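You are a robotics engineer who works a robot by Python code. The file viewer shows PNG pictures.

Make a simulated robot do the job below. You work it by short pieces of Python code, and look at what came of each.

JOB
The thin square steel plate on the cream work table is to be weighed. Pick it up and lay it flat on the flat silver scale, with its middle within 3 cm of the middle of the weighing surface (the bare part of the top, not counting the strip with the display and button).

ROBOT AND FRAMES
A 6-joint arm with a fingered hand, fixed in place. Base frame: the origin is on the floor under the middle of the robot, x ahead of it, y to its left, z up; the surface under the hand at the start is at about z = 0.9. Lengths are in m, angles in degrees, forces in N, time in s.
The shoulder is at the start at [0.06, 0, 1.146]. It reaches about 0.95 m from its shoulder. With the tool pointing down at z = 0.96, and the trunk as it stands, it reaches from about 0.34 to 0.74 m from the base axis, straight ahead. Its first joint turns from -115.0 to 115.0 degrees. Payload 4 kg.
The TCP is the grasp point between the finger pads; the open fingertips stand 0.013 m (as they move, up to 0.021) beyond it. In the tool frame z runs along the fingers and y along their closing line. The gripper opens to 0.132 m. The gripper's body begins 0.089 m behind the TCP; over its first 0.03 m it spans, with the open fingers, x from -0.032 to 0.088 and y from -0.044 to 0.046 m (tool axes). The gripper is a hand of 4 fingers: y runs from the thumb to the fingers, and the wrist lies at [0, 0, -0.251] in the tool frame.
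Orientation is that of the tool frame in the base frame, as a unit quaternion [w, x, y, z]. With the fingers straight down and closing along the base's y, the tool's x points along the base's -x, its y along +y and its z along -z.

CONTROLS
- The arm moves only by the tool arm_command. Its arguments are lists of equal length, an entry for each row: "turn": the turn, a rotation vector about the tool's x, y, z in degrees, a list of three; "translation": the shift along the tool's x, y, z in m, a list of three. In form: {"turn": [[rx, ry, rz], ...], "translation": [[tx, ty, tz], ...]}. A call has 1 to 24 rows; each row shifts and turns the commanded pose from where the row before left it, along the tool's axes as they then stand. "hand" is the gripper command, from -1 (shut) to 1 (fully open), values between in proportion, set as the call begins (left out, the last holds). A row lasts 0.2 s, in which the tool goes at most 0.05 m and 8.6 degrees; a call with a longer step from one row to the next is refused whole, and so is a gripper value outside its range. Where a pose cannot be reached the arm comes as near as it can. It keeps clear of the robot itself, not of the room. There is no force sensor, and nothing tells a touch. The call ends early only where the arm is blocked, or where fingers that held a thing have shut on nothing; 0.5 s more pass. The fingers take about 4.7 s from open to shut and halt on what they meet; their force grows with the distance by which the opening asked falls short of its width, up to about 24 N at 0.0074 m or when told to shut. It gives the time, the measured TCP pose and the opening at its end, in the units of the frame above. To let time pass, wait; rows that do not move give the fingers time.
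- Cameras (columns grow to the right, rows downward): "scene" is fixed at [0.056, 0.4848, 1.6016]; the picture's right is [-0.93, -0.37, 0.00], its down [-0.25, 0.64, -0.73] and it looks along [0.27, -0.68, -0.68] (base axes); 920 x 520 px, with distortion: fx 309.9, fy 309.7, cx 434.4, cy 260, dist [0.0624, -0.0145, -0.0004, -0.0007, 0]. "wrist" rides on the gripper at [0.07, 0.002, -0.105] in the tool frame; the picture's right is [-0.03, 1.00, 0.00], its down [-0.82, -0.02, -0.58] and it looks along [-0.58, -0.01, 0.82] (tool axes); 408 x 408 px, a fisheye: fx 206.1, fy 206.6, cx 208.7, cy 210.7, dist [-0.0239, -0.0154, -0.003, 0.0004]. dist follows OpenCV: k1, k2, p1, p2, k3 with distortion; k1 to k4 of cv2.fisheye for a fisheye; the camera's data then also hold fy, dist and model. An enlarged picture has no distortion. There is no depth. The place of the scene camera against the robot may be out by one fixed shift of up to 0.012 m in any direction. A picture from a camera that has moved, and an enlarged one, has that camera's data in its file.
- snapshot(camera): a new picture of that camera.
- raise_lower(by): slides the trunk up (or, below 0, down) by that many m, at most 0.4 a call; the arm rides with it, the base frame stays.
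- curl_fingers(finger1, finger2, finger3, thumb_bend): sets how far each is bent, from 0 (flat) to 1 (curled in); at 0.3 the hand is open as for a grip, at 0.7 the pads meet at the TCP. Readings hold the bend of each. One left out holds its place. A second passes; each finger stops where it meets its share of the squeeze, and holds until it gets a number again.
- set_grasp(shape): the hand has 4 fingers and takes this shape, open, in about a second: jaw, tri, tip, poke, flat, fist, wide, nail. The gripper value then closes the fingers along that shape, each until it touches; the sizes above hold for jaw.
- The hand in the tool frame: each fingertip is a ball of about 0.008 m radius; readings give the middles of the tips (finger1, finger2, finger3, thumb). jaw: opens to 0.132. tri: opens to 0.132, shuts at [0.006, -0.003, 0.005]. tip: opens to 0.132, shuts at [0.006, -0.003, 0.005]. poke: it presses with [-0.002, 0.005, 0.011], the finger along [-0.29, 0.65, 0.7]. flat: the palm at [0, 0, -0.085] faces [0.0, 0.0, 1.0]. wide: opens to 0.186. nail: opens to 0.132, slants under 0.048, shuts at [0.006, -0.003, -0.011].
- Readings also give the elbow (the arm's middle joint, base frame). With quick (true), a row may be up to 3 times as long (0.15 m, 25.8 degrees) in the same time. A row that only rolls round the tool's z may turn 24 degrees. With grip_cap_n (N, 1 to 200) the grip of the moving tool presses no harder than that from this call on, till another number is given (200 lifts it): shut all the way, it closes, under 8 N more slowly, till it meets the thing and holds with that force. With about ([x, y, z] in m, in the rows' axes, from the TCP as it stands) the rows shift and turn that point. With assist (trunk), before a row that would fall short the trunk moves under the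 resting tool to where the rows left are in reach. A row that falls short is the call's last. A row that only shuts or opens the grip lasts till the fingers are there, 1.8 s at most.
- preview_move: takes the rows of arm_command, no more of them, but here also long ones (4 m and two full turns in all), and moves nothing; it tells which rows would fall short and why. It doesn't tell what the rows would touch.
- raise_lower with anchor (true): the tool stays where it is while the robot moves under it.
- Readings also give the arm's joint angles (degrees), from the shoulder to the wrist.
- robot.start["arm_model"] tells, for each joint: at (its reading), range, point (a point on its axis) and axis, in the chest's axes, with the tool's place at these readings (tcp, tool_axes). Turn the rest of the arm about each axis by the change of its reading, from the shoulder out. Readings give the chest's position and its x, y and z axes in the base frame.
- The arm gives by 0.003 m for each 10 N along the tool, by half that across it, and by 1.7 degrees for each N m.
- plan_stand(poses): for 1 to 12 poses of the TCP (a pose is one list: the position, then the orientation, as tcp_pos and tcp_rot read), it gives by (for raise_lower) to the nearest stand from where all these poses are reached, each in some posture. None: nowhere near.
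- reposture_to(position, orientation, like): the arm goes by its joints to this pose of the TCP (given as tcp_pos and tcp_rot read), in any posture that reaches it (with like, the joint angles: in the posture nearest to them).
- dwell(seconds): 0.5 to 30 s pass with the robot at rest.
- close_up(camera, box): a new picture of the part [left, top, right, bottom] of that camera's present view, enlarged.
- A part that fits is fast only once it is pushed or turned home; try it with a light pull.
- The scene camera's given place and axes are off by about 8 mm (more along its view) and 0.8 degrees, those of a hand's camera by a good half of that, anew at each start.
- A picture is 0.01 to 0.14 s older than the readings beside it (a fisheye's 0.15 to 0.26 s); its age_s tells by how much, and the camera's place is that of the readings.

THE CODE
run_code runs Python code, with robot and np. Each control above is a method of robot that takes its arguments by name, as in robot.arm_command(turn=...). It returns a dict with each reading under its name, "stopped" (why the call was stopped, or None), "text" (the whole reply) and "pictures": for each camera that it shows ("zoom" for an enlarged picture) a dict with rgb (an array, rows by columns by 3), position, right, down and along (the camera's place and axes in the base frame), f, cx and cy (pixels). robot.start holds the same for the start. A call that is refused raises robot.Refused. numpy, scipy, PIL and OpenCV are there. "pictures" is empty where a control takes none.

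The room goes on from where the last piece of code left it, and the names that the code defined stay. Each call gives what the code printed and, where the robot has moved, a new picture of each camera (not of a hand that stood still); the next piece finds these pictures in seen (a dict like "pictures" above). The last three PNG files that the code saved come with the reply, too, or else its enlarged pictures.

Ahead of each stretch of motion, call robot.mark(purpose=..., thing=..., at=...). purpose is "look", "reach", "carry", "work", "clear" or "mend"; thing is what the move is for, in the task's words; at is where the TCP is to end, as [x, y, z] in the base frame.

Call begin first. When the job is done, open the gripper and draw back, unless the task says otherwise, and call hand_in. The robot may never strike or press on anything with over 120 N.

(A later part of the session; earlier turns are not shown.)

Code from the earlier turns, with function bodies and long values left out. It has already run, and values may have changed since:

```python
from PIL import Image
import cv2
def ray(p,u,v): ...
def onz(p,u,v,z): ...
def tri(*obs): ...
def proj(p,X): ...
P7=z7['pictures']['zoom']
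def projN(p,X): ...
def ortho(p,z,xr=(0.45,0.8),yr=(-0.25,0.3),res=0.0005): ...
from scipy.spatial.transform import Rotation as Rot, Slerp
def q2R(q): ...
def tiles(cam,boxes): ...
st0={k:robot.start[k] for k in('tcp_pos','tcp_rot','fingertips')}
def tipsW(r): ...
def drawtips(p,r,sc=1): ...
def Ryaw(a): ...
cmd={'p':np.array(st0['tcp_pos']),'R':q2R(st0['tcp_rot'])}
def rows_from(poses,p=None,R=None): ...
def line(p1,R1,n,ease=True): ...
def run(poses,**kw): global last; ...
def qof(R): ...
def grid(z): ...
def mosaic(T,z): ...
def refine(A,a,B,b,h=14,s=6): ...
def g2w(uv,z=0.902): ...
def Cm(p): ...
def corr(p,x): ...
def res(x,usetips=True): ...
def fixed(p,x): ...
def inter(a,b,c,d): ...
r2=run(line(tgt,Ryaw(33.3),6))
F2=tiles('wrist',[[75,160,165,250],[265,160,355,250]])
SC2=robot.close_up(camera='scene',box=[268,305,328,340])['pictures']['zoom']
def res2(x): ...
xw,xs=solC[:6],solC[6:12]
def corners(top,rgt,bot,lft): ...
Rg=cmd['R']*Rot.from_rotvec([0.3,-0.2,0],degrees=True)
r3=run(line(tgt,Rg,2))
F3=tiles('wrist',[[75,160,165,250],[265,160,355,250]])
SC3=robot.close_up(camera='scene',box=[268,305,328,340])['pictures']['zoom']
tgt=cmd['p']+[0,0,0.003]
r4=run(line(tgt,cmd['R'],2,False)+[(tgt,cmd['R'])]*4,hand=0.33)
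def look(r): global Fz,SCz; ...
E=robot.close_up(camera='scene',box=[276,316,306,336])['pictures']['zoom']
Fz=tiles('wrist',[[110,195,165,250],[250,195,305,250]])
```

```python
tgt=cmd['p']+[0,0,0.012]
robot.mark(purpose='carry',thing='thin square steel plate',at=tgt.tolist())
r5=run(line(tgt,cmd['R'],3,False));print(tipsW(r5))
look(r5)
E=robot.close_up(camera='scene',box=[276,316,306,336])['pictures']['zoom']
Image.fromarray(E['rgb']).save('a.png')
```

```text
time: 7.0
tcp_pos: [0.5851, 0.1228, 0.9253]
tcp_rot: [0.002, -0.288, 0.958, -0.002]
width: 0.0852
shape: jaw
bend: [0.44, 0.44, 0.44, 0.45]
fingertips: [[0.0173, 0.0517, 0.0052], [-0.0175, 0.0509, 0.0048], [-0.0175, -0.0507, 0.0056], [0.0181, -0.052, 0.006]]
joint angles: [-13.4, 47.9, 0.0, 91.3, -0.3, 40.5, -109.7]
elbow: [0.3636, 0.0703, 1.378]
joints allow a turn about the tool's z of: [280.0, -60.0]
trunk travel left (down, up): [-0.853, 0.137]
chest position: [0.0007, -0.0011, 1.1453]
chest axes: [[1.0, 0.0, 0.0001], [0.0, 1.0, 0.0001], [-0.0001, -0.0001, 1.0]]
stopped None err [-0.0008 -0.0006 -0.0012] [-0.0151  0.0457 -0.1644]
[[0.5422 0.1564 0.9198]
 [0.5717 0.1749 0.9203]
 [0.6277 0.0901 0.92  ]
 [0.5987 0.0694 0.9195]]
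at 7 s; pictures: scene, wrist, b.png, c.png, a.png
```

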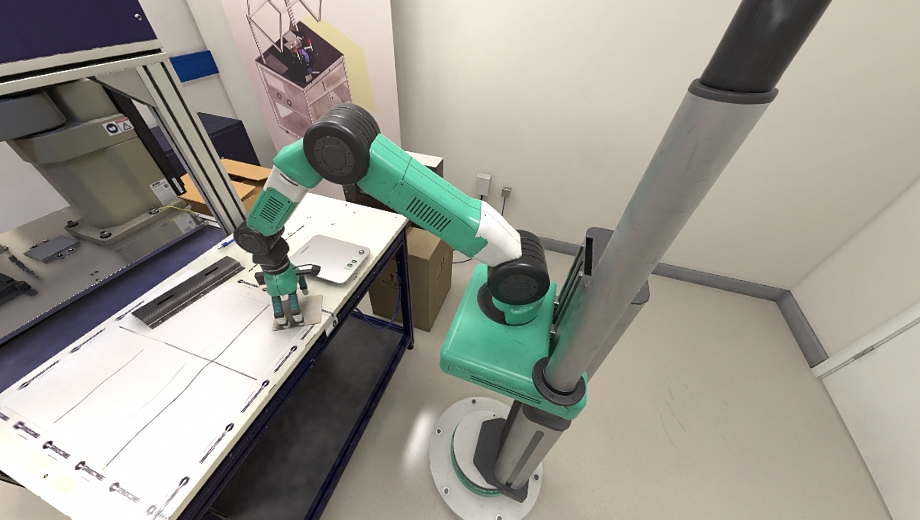

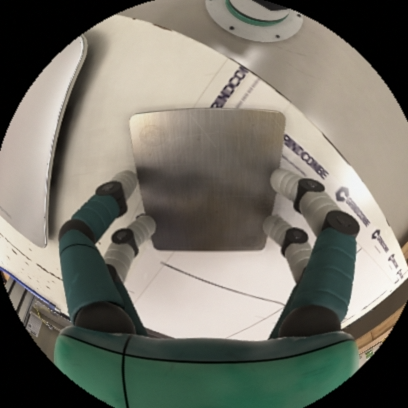

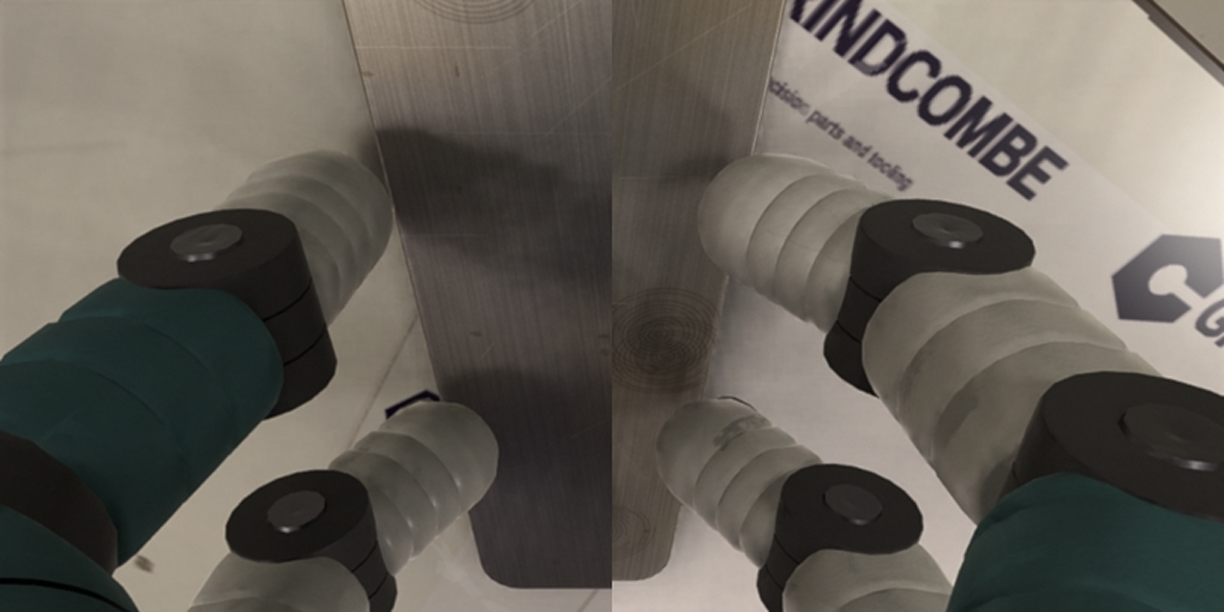

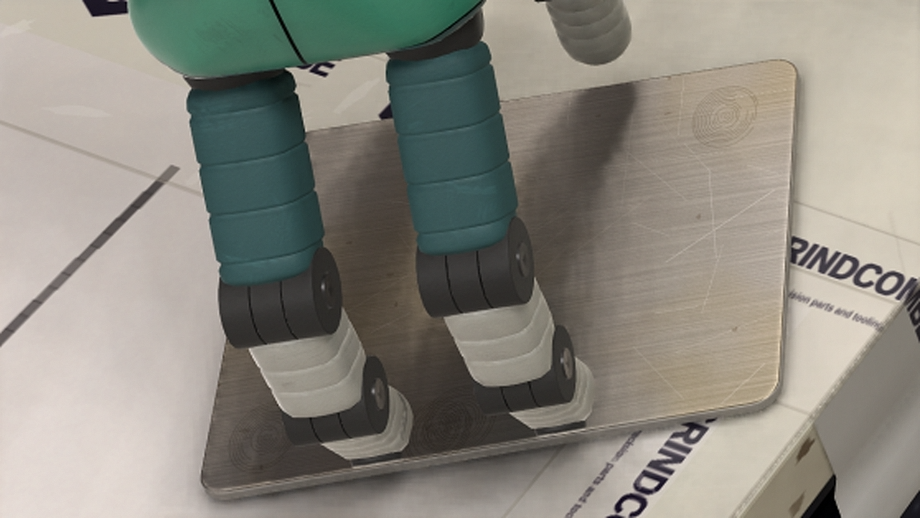

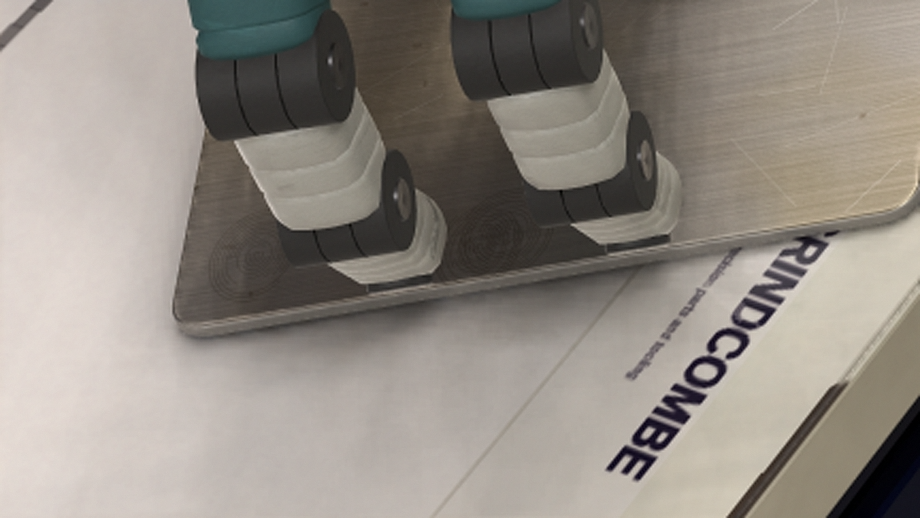

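```python
s=robot.snapshot(camera='wrist');print(s['text']);print(s.keys())
s2=robot.snapshot(camera='scene')
look(r5)
E=robot.close_up(camera='wrist',box=[40,150,190,330])['pictures']['zoom'];E2=robot.close_up(camera='wrist',box=[240,150,390,330])['pictures']['zoom']
Image.fromarray(np.hstack([drawtips(fixed(E,xw),r5,2),drawtips(fixed(E2,xw),r5,2)])).save('a.png')
```

```text
taken
dict_keys(['stopped', 'text', 'taken', 'pictures'])
at 7 s; pictures: b.png, c.png, a.png
```

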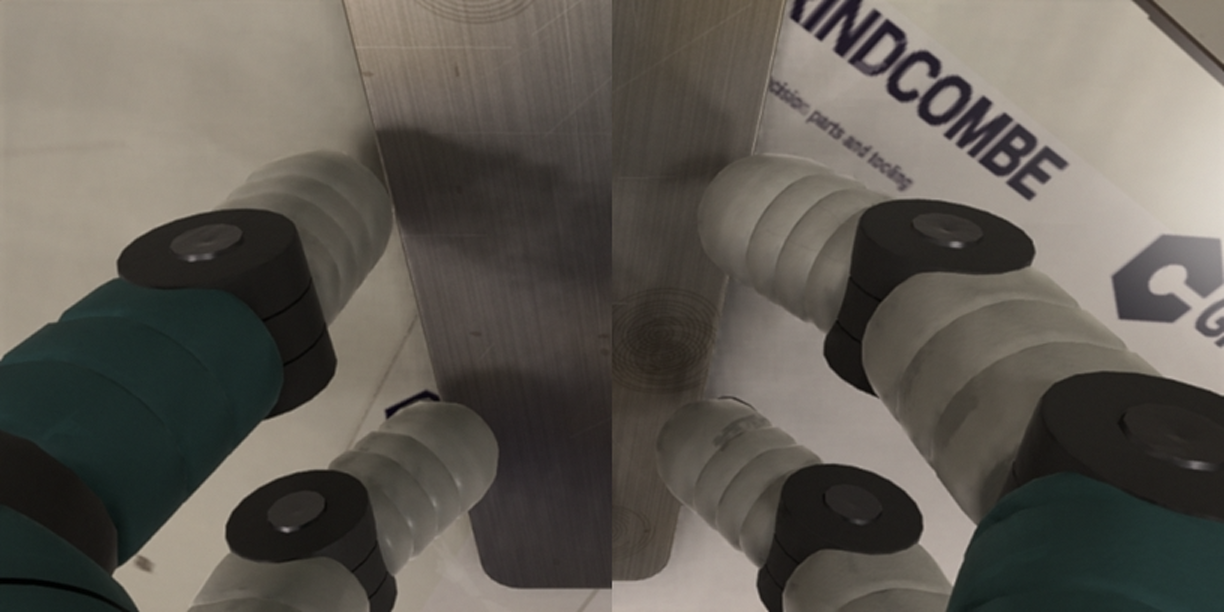

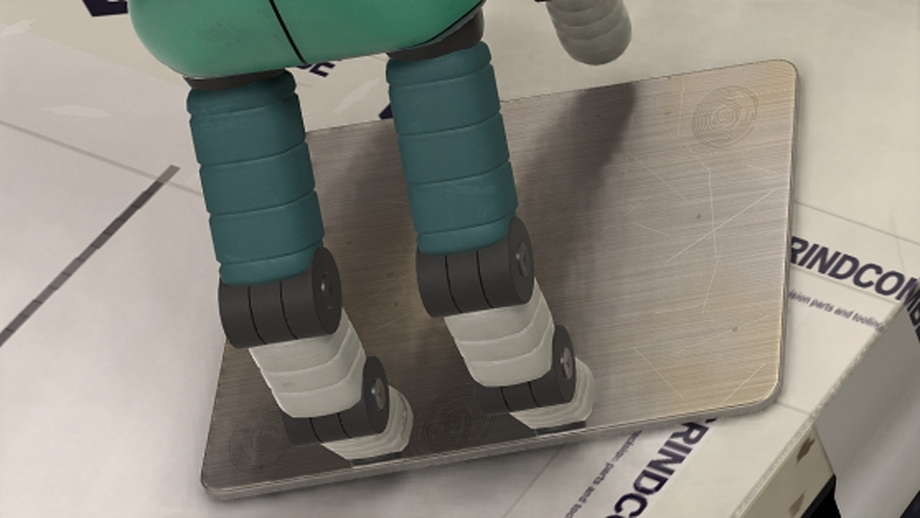

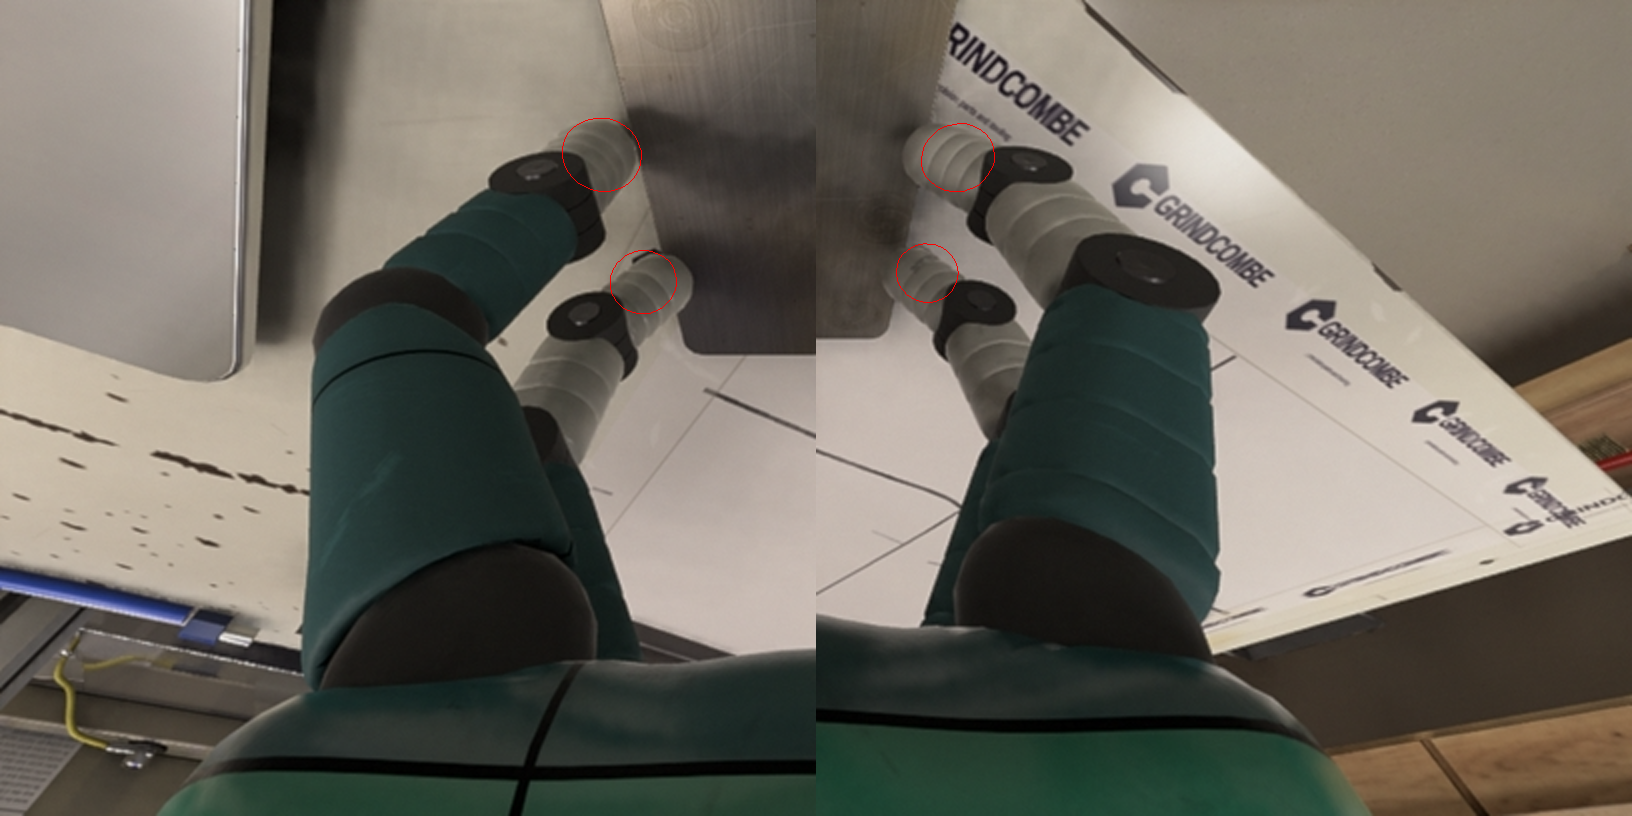

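```python
def intool(p,u,r,xt):
    o,d=ray(p,*u);Ri=q2R(r['tcp_rot']).inv();o=Ri.apply(o-r['tcp_pos']);d=Ri.apply(d);return (o+d*(xt-o[0])/d[0])*1000
np.set_printoptions(precision=1)
q=fixed(P7,xs)
print('start: PIP',intool(q,(575,120),st0,0.029),'DIP',intool(q,(570,302),st0,0.028),'nail prox/dist',intool(q,(525,418),st0,0.018),intool(q,(525,447),st0,0.018))
q=fixed(SC2,xs)
print('r2: PIP',intool(q,(490,131),r2,0.029),'DIP',intool(q,(541,284),r2,0.028),'nail',intool(q,(526,394),r2,0.018),intool(q,(529,415),r2,0.018))
q=fixed(F2[1],xw);print('r2 wrist DIP',intool(q,((1328-816)/2,280/2),r2,0.028),'PIP',intool(q,((1530-816)/2,545/2),r2,0.029))
X,e=tri((fixed(F2[1],xw),(1328-816)/2,280/2),(fixed(SC2,xs),541,284));print(q2R(r2['tcp_rot']).inv().apply(X-r2['tcp_pos'])*1000,e)
q=fixed(SCz,xs)
print('r5: PIP',intool(q,(521,264),r5,0.029),'DIP',intool(q,(565,363),r5,0.028),'nail',intool(q,(560,428),r5,0.018),intool(q,(561,432),r5,0.018))
q=fixed(Fz[1],xw);print('r5 wrist DIP',intool(q,((948-612)/1.5,228/1.5),r5,0.028))
np.set_printoptions(precision=4)
Image.fromarray(np.hstack([cv2.resize(np.ascontiguousarray(P7['rgb'][250:470,450:620]),None,fx=4,fy=4,interpolation=cv2.INTER_CUBIC),cv2.resize(np.ascontiguousarray(SC3['rgb'][230:450,420:590]),None,fx=4,fy=4,interpolation=cv2.INTER_CUBIC)])).save('a.png')
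print([list(r['pictures'].keys()) for r in (r2,r3,r4,r5)])
```

```text
start: PIP [ 29.   62.7 -50. ] DIP [ 28.   74.8 -18.5] nail prox/dist [18.  83.   5.3] [18.  85.  10.5]
r2: PIP [ 29.   70.6 -58.1] DIP [ 28.   76.  -22.8] nail [18.  77.3  4.9] [18.  79.9  7.5]
r2 wrist DIP [ 28.   66.6 -17.7] PIP [ 29.   59.6 -50.5]
[ 25.6  69.2 -14.1] [np.float64(0.0005197438023944992), np.float64(0.0005197438023945296)]
r5: PIP [ 29.   76.2 -62.2] DIP [ 28.   74.8 -28. ] nail [18.  66.6  3. ] [18.  67.   3.9]
r5 wrist DIP [ 28.   55.6 -17.5]
[[], [], [], []]
at 7 s; pictures: a.png
```

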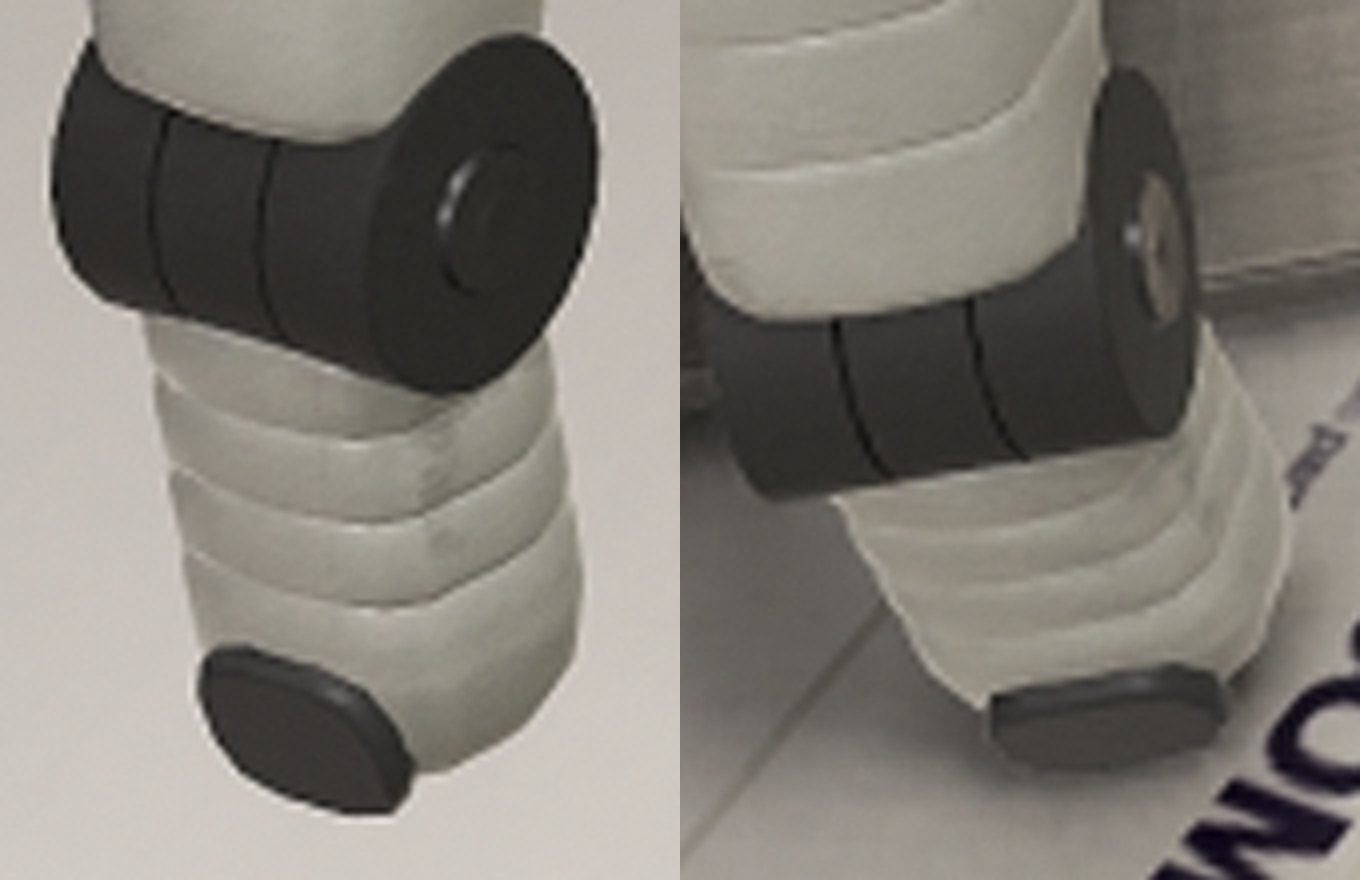

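```python
tgt=np.array([cmd['p'][0],cmd['p'][1]+0.0005,0.9148])
robot.mark(purpose='mend',thing='thin square steel plate',at=tgt.tolist())
r6=run(line(tgt,cmd['R'],3));print(tipsW(r6))
r7=run([(tgt,cmd['R'])]*3,hand=-1,grip_cap_n=13);print(tipsW(r7))
look(r7)
E=robot.close_up(camera='scene',box=[276,316,306,336])['pictures']['zoom']
Image.fromarray(E['rgb']).save('a.png')
```

```text
time: 7.9
tcp_pos: [0.5858, 0.1246, 0.9147]
tcp_rot: [0.002, -0.288, 0.958, -0.001]
width: 0.0856
shape: jaw
bend: [0.43, 0.43, 0.44, 0.45]
fingertips: [[0.0188, 0.0523, 0.0052], [-0.0181, 0.052, 0.0051], [-0.0182, -0.0523, 0.006], [0.0181, -0.052, 0.006]]
joint angles: [-13.4, 49.1, 0.0, 91.2, -0.4, 39.5, -109.7]
elbow: [0.369, 0.0762, 1.3723]
joints allow a turn about the tool's z of: [280.0, -60.0]
trunk travel left (down, up): [-0.853, 0.137]
chest position: [0.0002, -0.0012, 1.1454]
chest axes: [[1.0, 0.0, 0.0005], [0.0, 1.0, 0.0002], [-0.0005, -0.0002, 1.0]]
stopped None err [-0.0001  0.0007 -0.0001] [-0.1249  0.0129 -0.1641]
[[0.5413 0.1579 0.9093]
 [0.5722 0.178  0.9095]
 [0.6298 0.091  0.9089]
 [0.5994 0.0712 0.9088]]
time: 9.4
tcp_pos: [0.5854, 0.1265, 0.9166]
tcp_rot: [0.001, -0.287, 0.958, 0.0]
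width: 0.0643
shape: jaw
bend: [0.49, 0.49, 0.44, 0.54]
fingertips: [[0.0176, 0.0438, 0.0056], [-0.0182, 0.0421, 0.0052], [-0.0182, -0.0523, 0.006], [0.0175, -0.0318, 0.0041]]
joint angles: [-13.4, 49.0, 0.0, 91.0, 0.1, 39.7, -110.1]
elbow: [0.369, 0.0762, 1.3723]
joints allow a turn about the tool's z of: [280.0, -60.0]
trunk travel left (down, up): [-0.853, 0.137]
chest position: [0.0001, -0.0008, 1.1453]
chest axes: [[1.0, 0.0, 0.0007], [0.0, 1.0, -0.0002], [-0.0007, 0.0002, 1.0]]
stopped None err [-0.0005  0.0026  0.0018] [-0.2673  0.0901 -0.0544]
[[0.5466 0.1534 0.9109]
 [0.5775 0.1717 0.9114]
 [0.6294 0.0928 0.9107]
 [0.5883 0.0903 0.9125]]
at 10 s; pictures: scene, wrist, b.png, c.png, a.png
```

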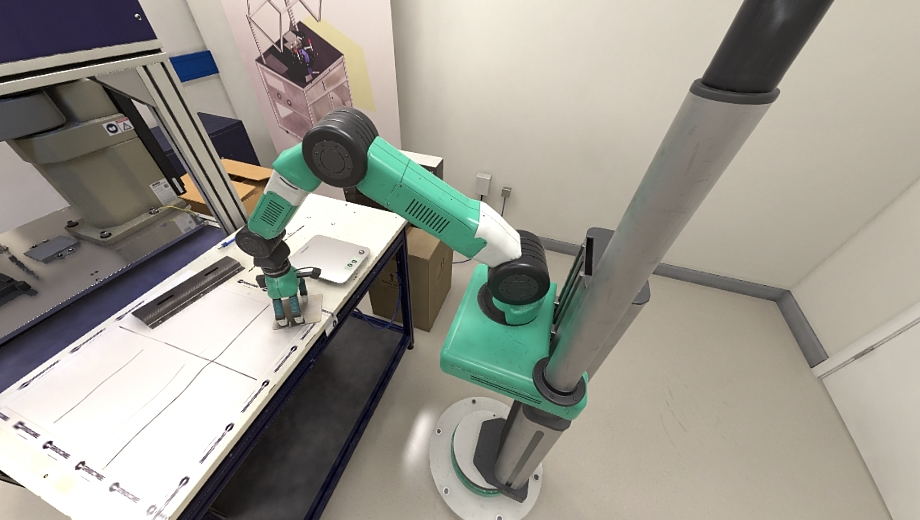

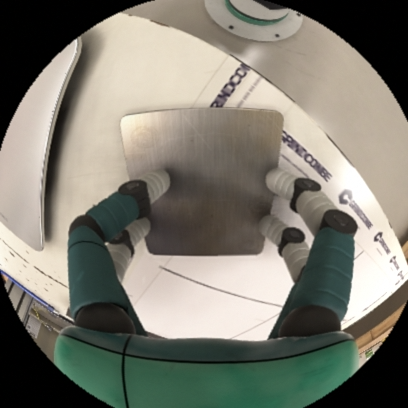

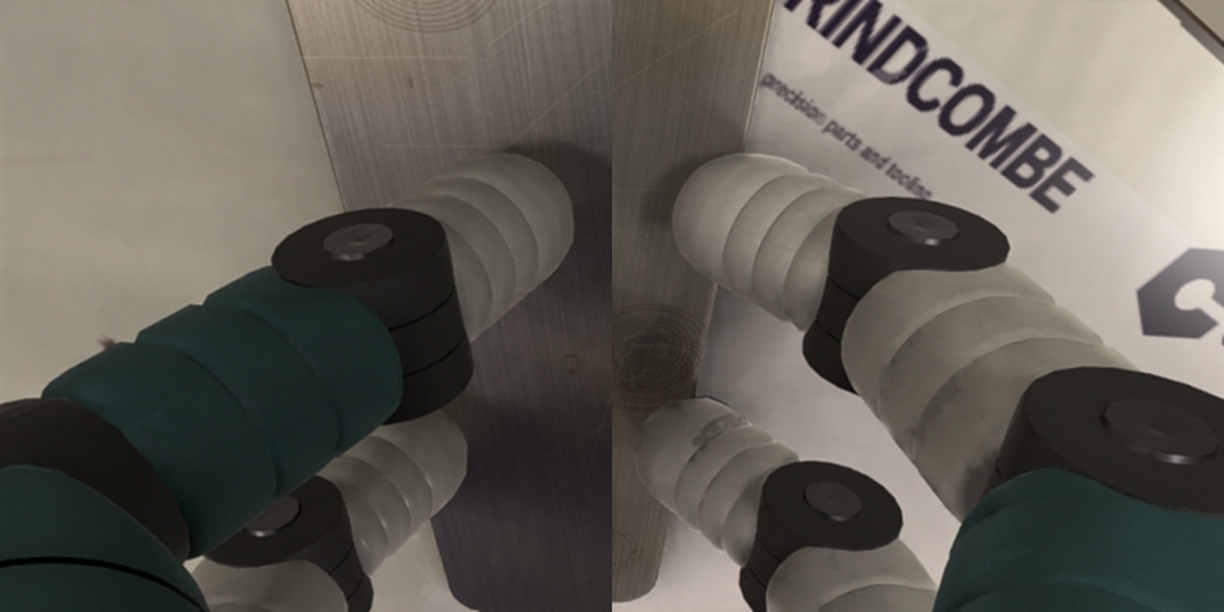

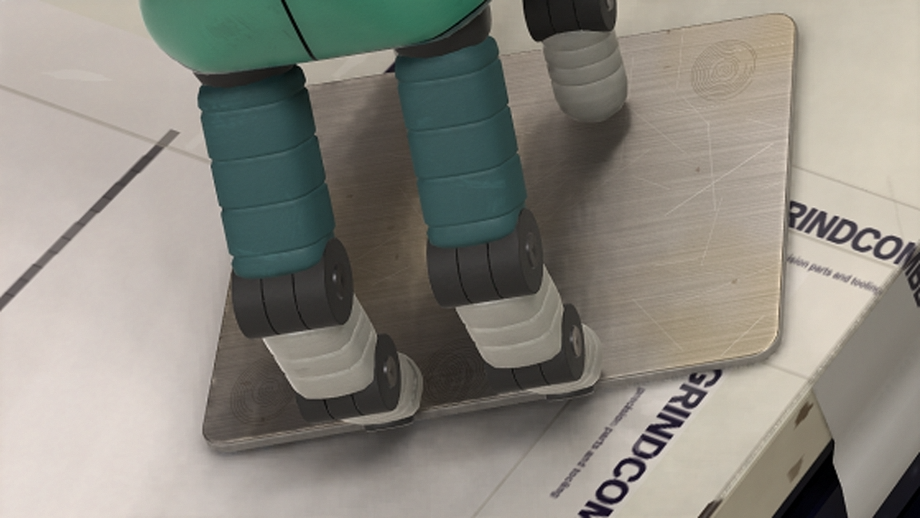

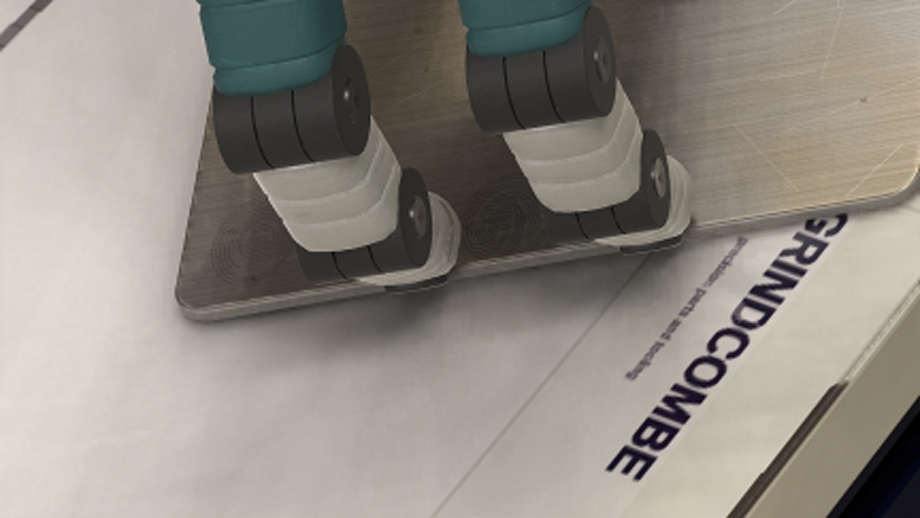

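```python
robot.mark(purpose='mend',thing='thin square steel plate',at=cmd['p'].tolist())
r8=robot.curl_fingers(finger1=0.47,finger2=0.47,thumb_bend=0.38);print(r8['text']);print(tipsW(r8))
look(r8)
E=robot.close_up(camera='scene',box=[276,316,306,336])['pictures']['zoom']
Image.fromarray(E['rgb']).save('a.png')
```

```text
time: 11.0
tcp_pos: [0.5855, 0.1251, 0.9163]
tcp_rot: [0.003, -0.288, 0.957, -0.003]
width: 0.0904
shape: fingers
bend: [0.45, 0.45, 0.43, 0.42]
fingertips: [[0.017, 0.0487, 0.0054], [-0.0185, 0.0491, 0.0063], [-0.0182, -0.0523, 0.006], [0.0184, -0.0577, 0.0053]]
joint angles: [-13.4, 49.0, 0.0, 91.2, -0.4, 39.3, -109.7]
elbow: [0.369, 0.0762, 1.3723]
trunk travel left (down, up): [-0.853, 0.137]
chest position: [0.0004, -0.001, 1.1453]
chest axes: [[1.0, 0.0, 0.0004], [0.0, 1.0, 0.0], [-0.0004, 0.0, 1.0]]
[[0.5445 0.1563 0.9105]
 [0.5739 0.1762 0.9097]
 [0.6296 0.0915 0.9108]
 [0.602  0.0668 0.9114]]
at 11 s; pictures: scene, wrist, b.png, c.png, a.png
```

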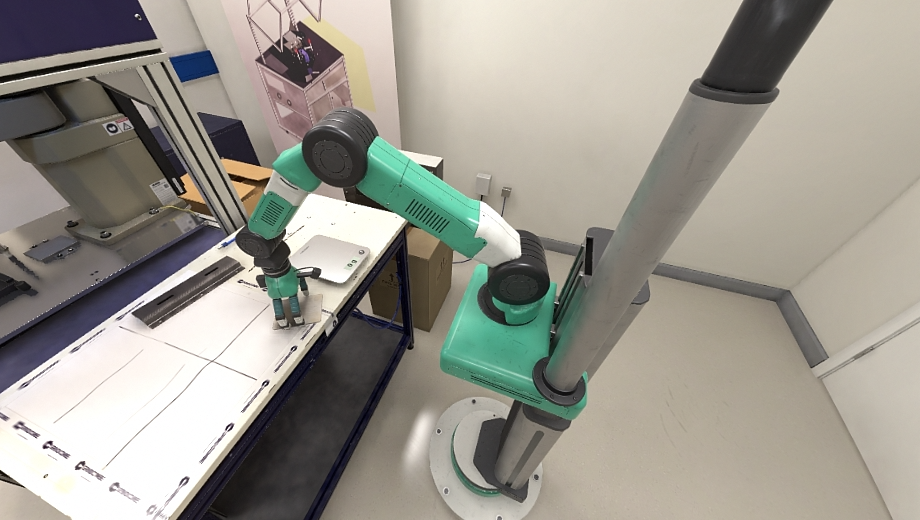

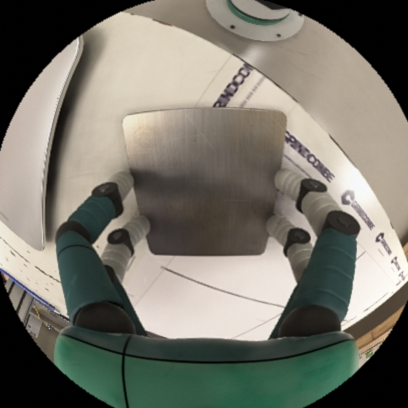

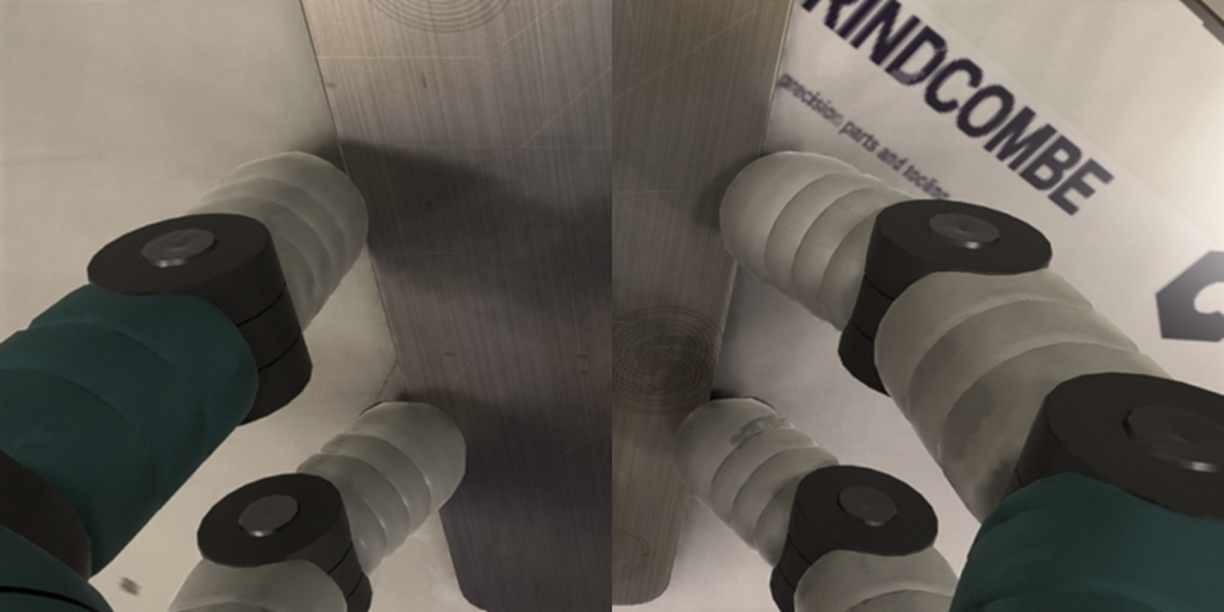

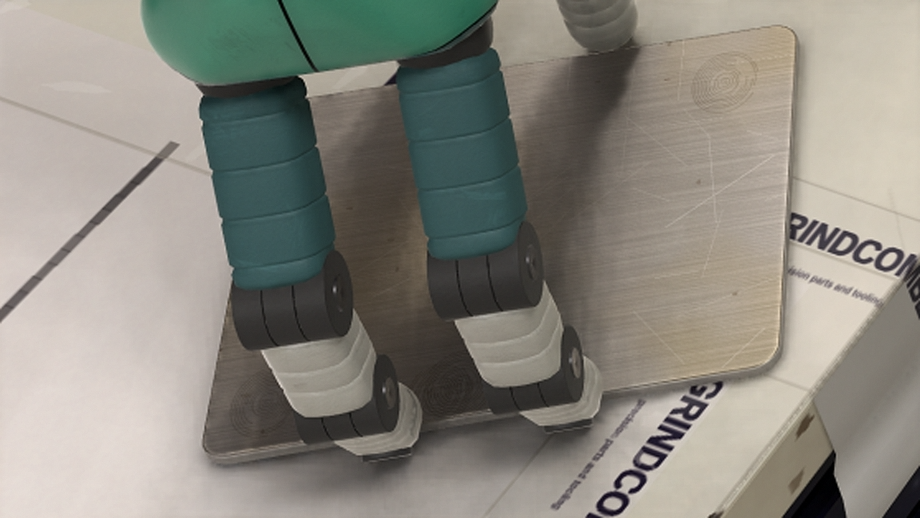

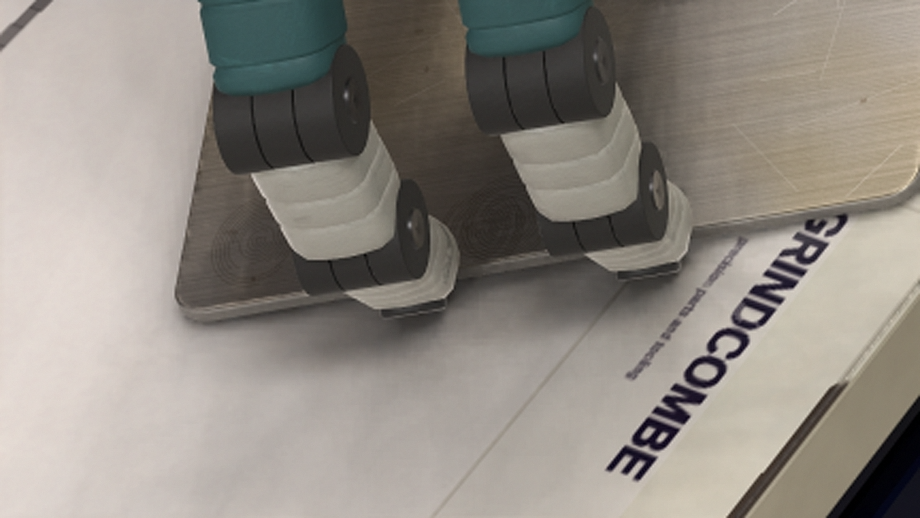

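```python
robot.mark(purpose='mend',thing='thin square steel plate',at=cmd['p'].tolist())
robot.arm_command(turn=[[0,0,0]],translation=[[0,0,0]],grip_cap_n=20)
r9=robot.curl_fingers(finger1=0.485,finger2=0.485,finger3=0.53);print(r9['text']);print(tipsW(r9))
look(r9)
E=robot.close_up(camera='scene',box=[276,316,306,336])['pictures']['zoom']
Image.fromarray(E['rgb']).save('a.png')
```

```text
time: 12.6
tcp_pos: [0.5869, 0.1238, 0.9166]
tcp_rot: [0.004, -0.286, 0.958, -0.002]
width: 0.0943
shape: fingers
bend: [0.47, 0.46, 0.45, 0.4]
fingertips: [[0.0182, 0.047, 0.0052], [-0.0174, 0.047, 0.0054], [-0.0177, -0.0477, 0.0064], [0.0178, -0.0631, 0.0053]]
joint angles: [-13.3, 49.0, 0.0, 91.1, -0.4, 39.4, -109.7]
elbow: [0.3698, 0.0729, 1.3712]
trunk travel left (down, up): [-0.853, 0.137]
chest position: [0.0004, -0.0013, 1.1453]
chest axes: [[1.0, 0.0, 0.0004], [0.0, 1.0, 0.0003], [-0.0004, -0.0003, 1.0]]
[[0.546  0.1531 0.911 ]
 [0.5757 0.1726 0.911 ]
 [0.6279 0.0936 0.9106]
 [0.6067 0.0613 0.9116]]
at 13 s; pictures: scene, wrist, b.png, c.png, a.png
```

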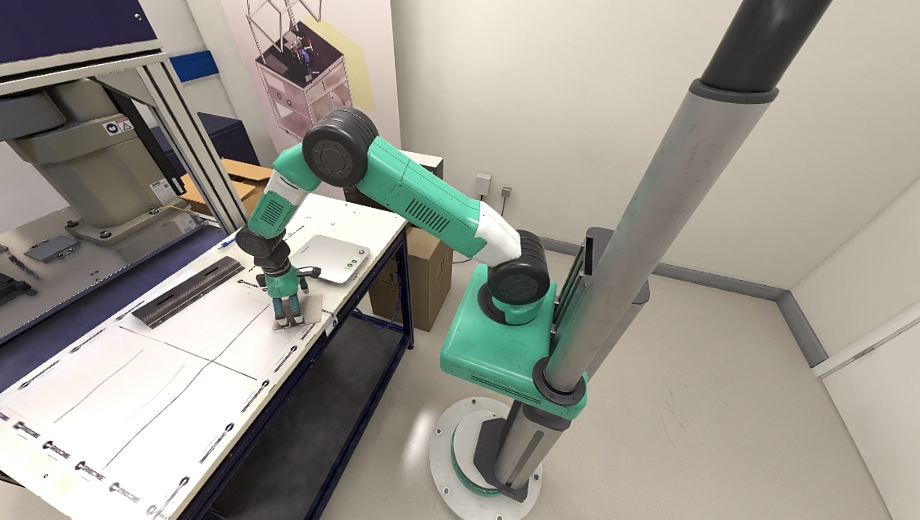

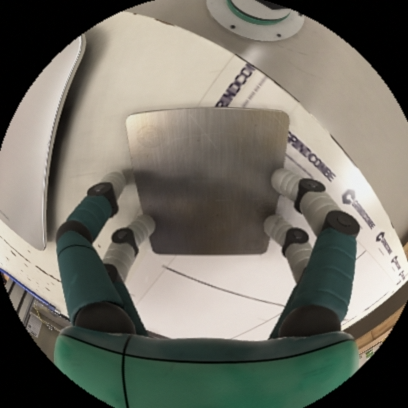

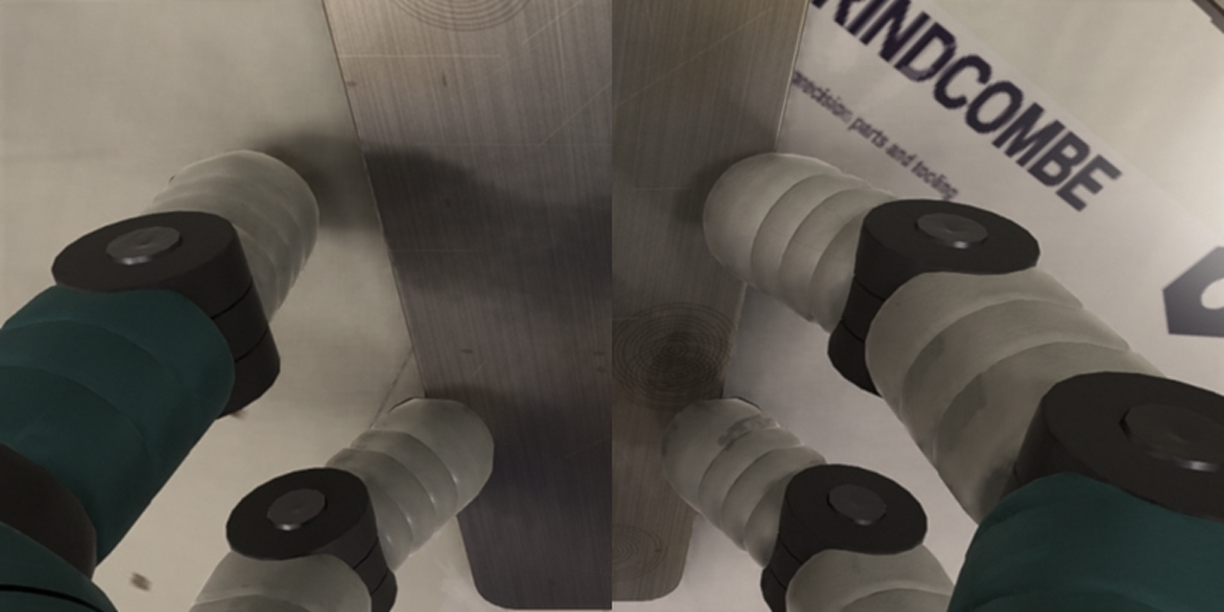

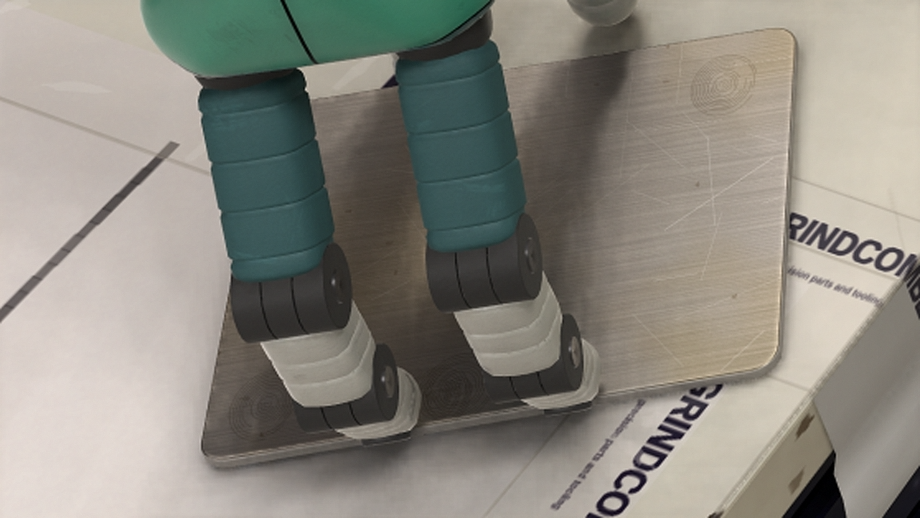

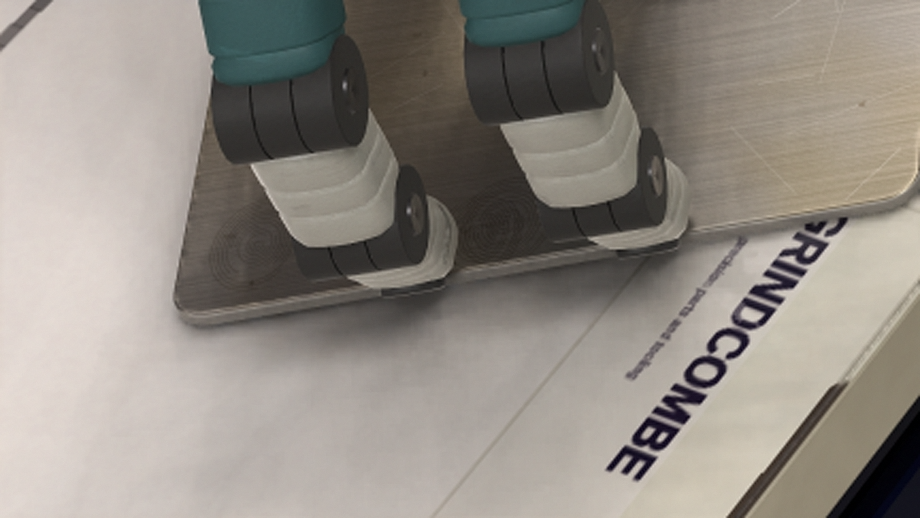

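```python
PP9=robot.close_up(camera='wrist',box=[100,95,310,270])['pictures']['zoom']
tgt=cmd['p']+[0,0,0.014]
robot.mark(purpose='carry',thing='thin square steel plate',at=tgt.tolist())
r10=run(line(tgt,cmd['R'],4,False));print(tipsW(r10))
look(r10)
E=robot.close_up(camera='scene',box=[276,314,306,334])['pictures']['zoom']
Image.fromarray(E['rgb']).save('a.png')
```

```text
time: 13.9
tcp_pos: [0.5854, 0.1238, 0.9283]
tcp_rot: [0.001, -0.287, 0.958, -0.002]
width: 0.0914
shape: fingers
bend: [0.48, 0.48, 0.5, 0.4]
fingertips: [[0.0174, 0.0427, 0.0049], [-0.0181, 0.0438, 0.0046], [-0.018, -0.0401, 0.0074], [0.0178, -0.0631, 0.0053]]
joint angles: [-13.4, 47.7, 0.0, 91.1, -0.3, 40.9, -109.7]
elbow: [0.3635, 0.0739, 1.3835]
joints allow a turn about the tool's z of: [280.0, -60.0]
trunk travel left (down, up): [-0.853, 0.137]
chest position: [-0.0001, -0.0002, 1.1458]
chest axes: [[1.0, 0.0, -0.0001], [0.0, 1.0, 0.0001], [0.0001, -0.0001, 1.0]]
stopped None err [-0.0005 -0.0001 -0.0005] [-0.0477  0.1557 -0.0549]
[[0.5474 0.1499 0.9232]
 [0.5765 0.1703 0.9235]
 [0.6225 0.1002 0.9211]
 [0.6052 0.0613 0.9233]]
at 14 s; pictures: scene, wrist, b.png, c.png, a.png
```

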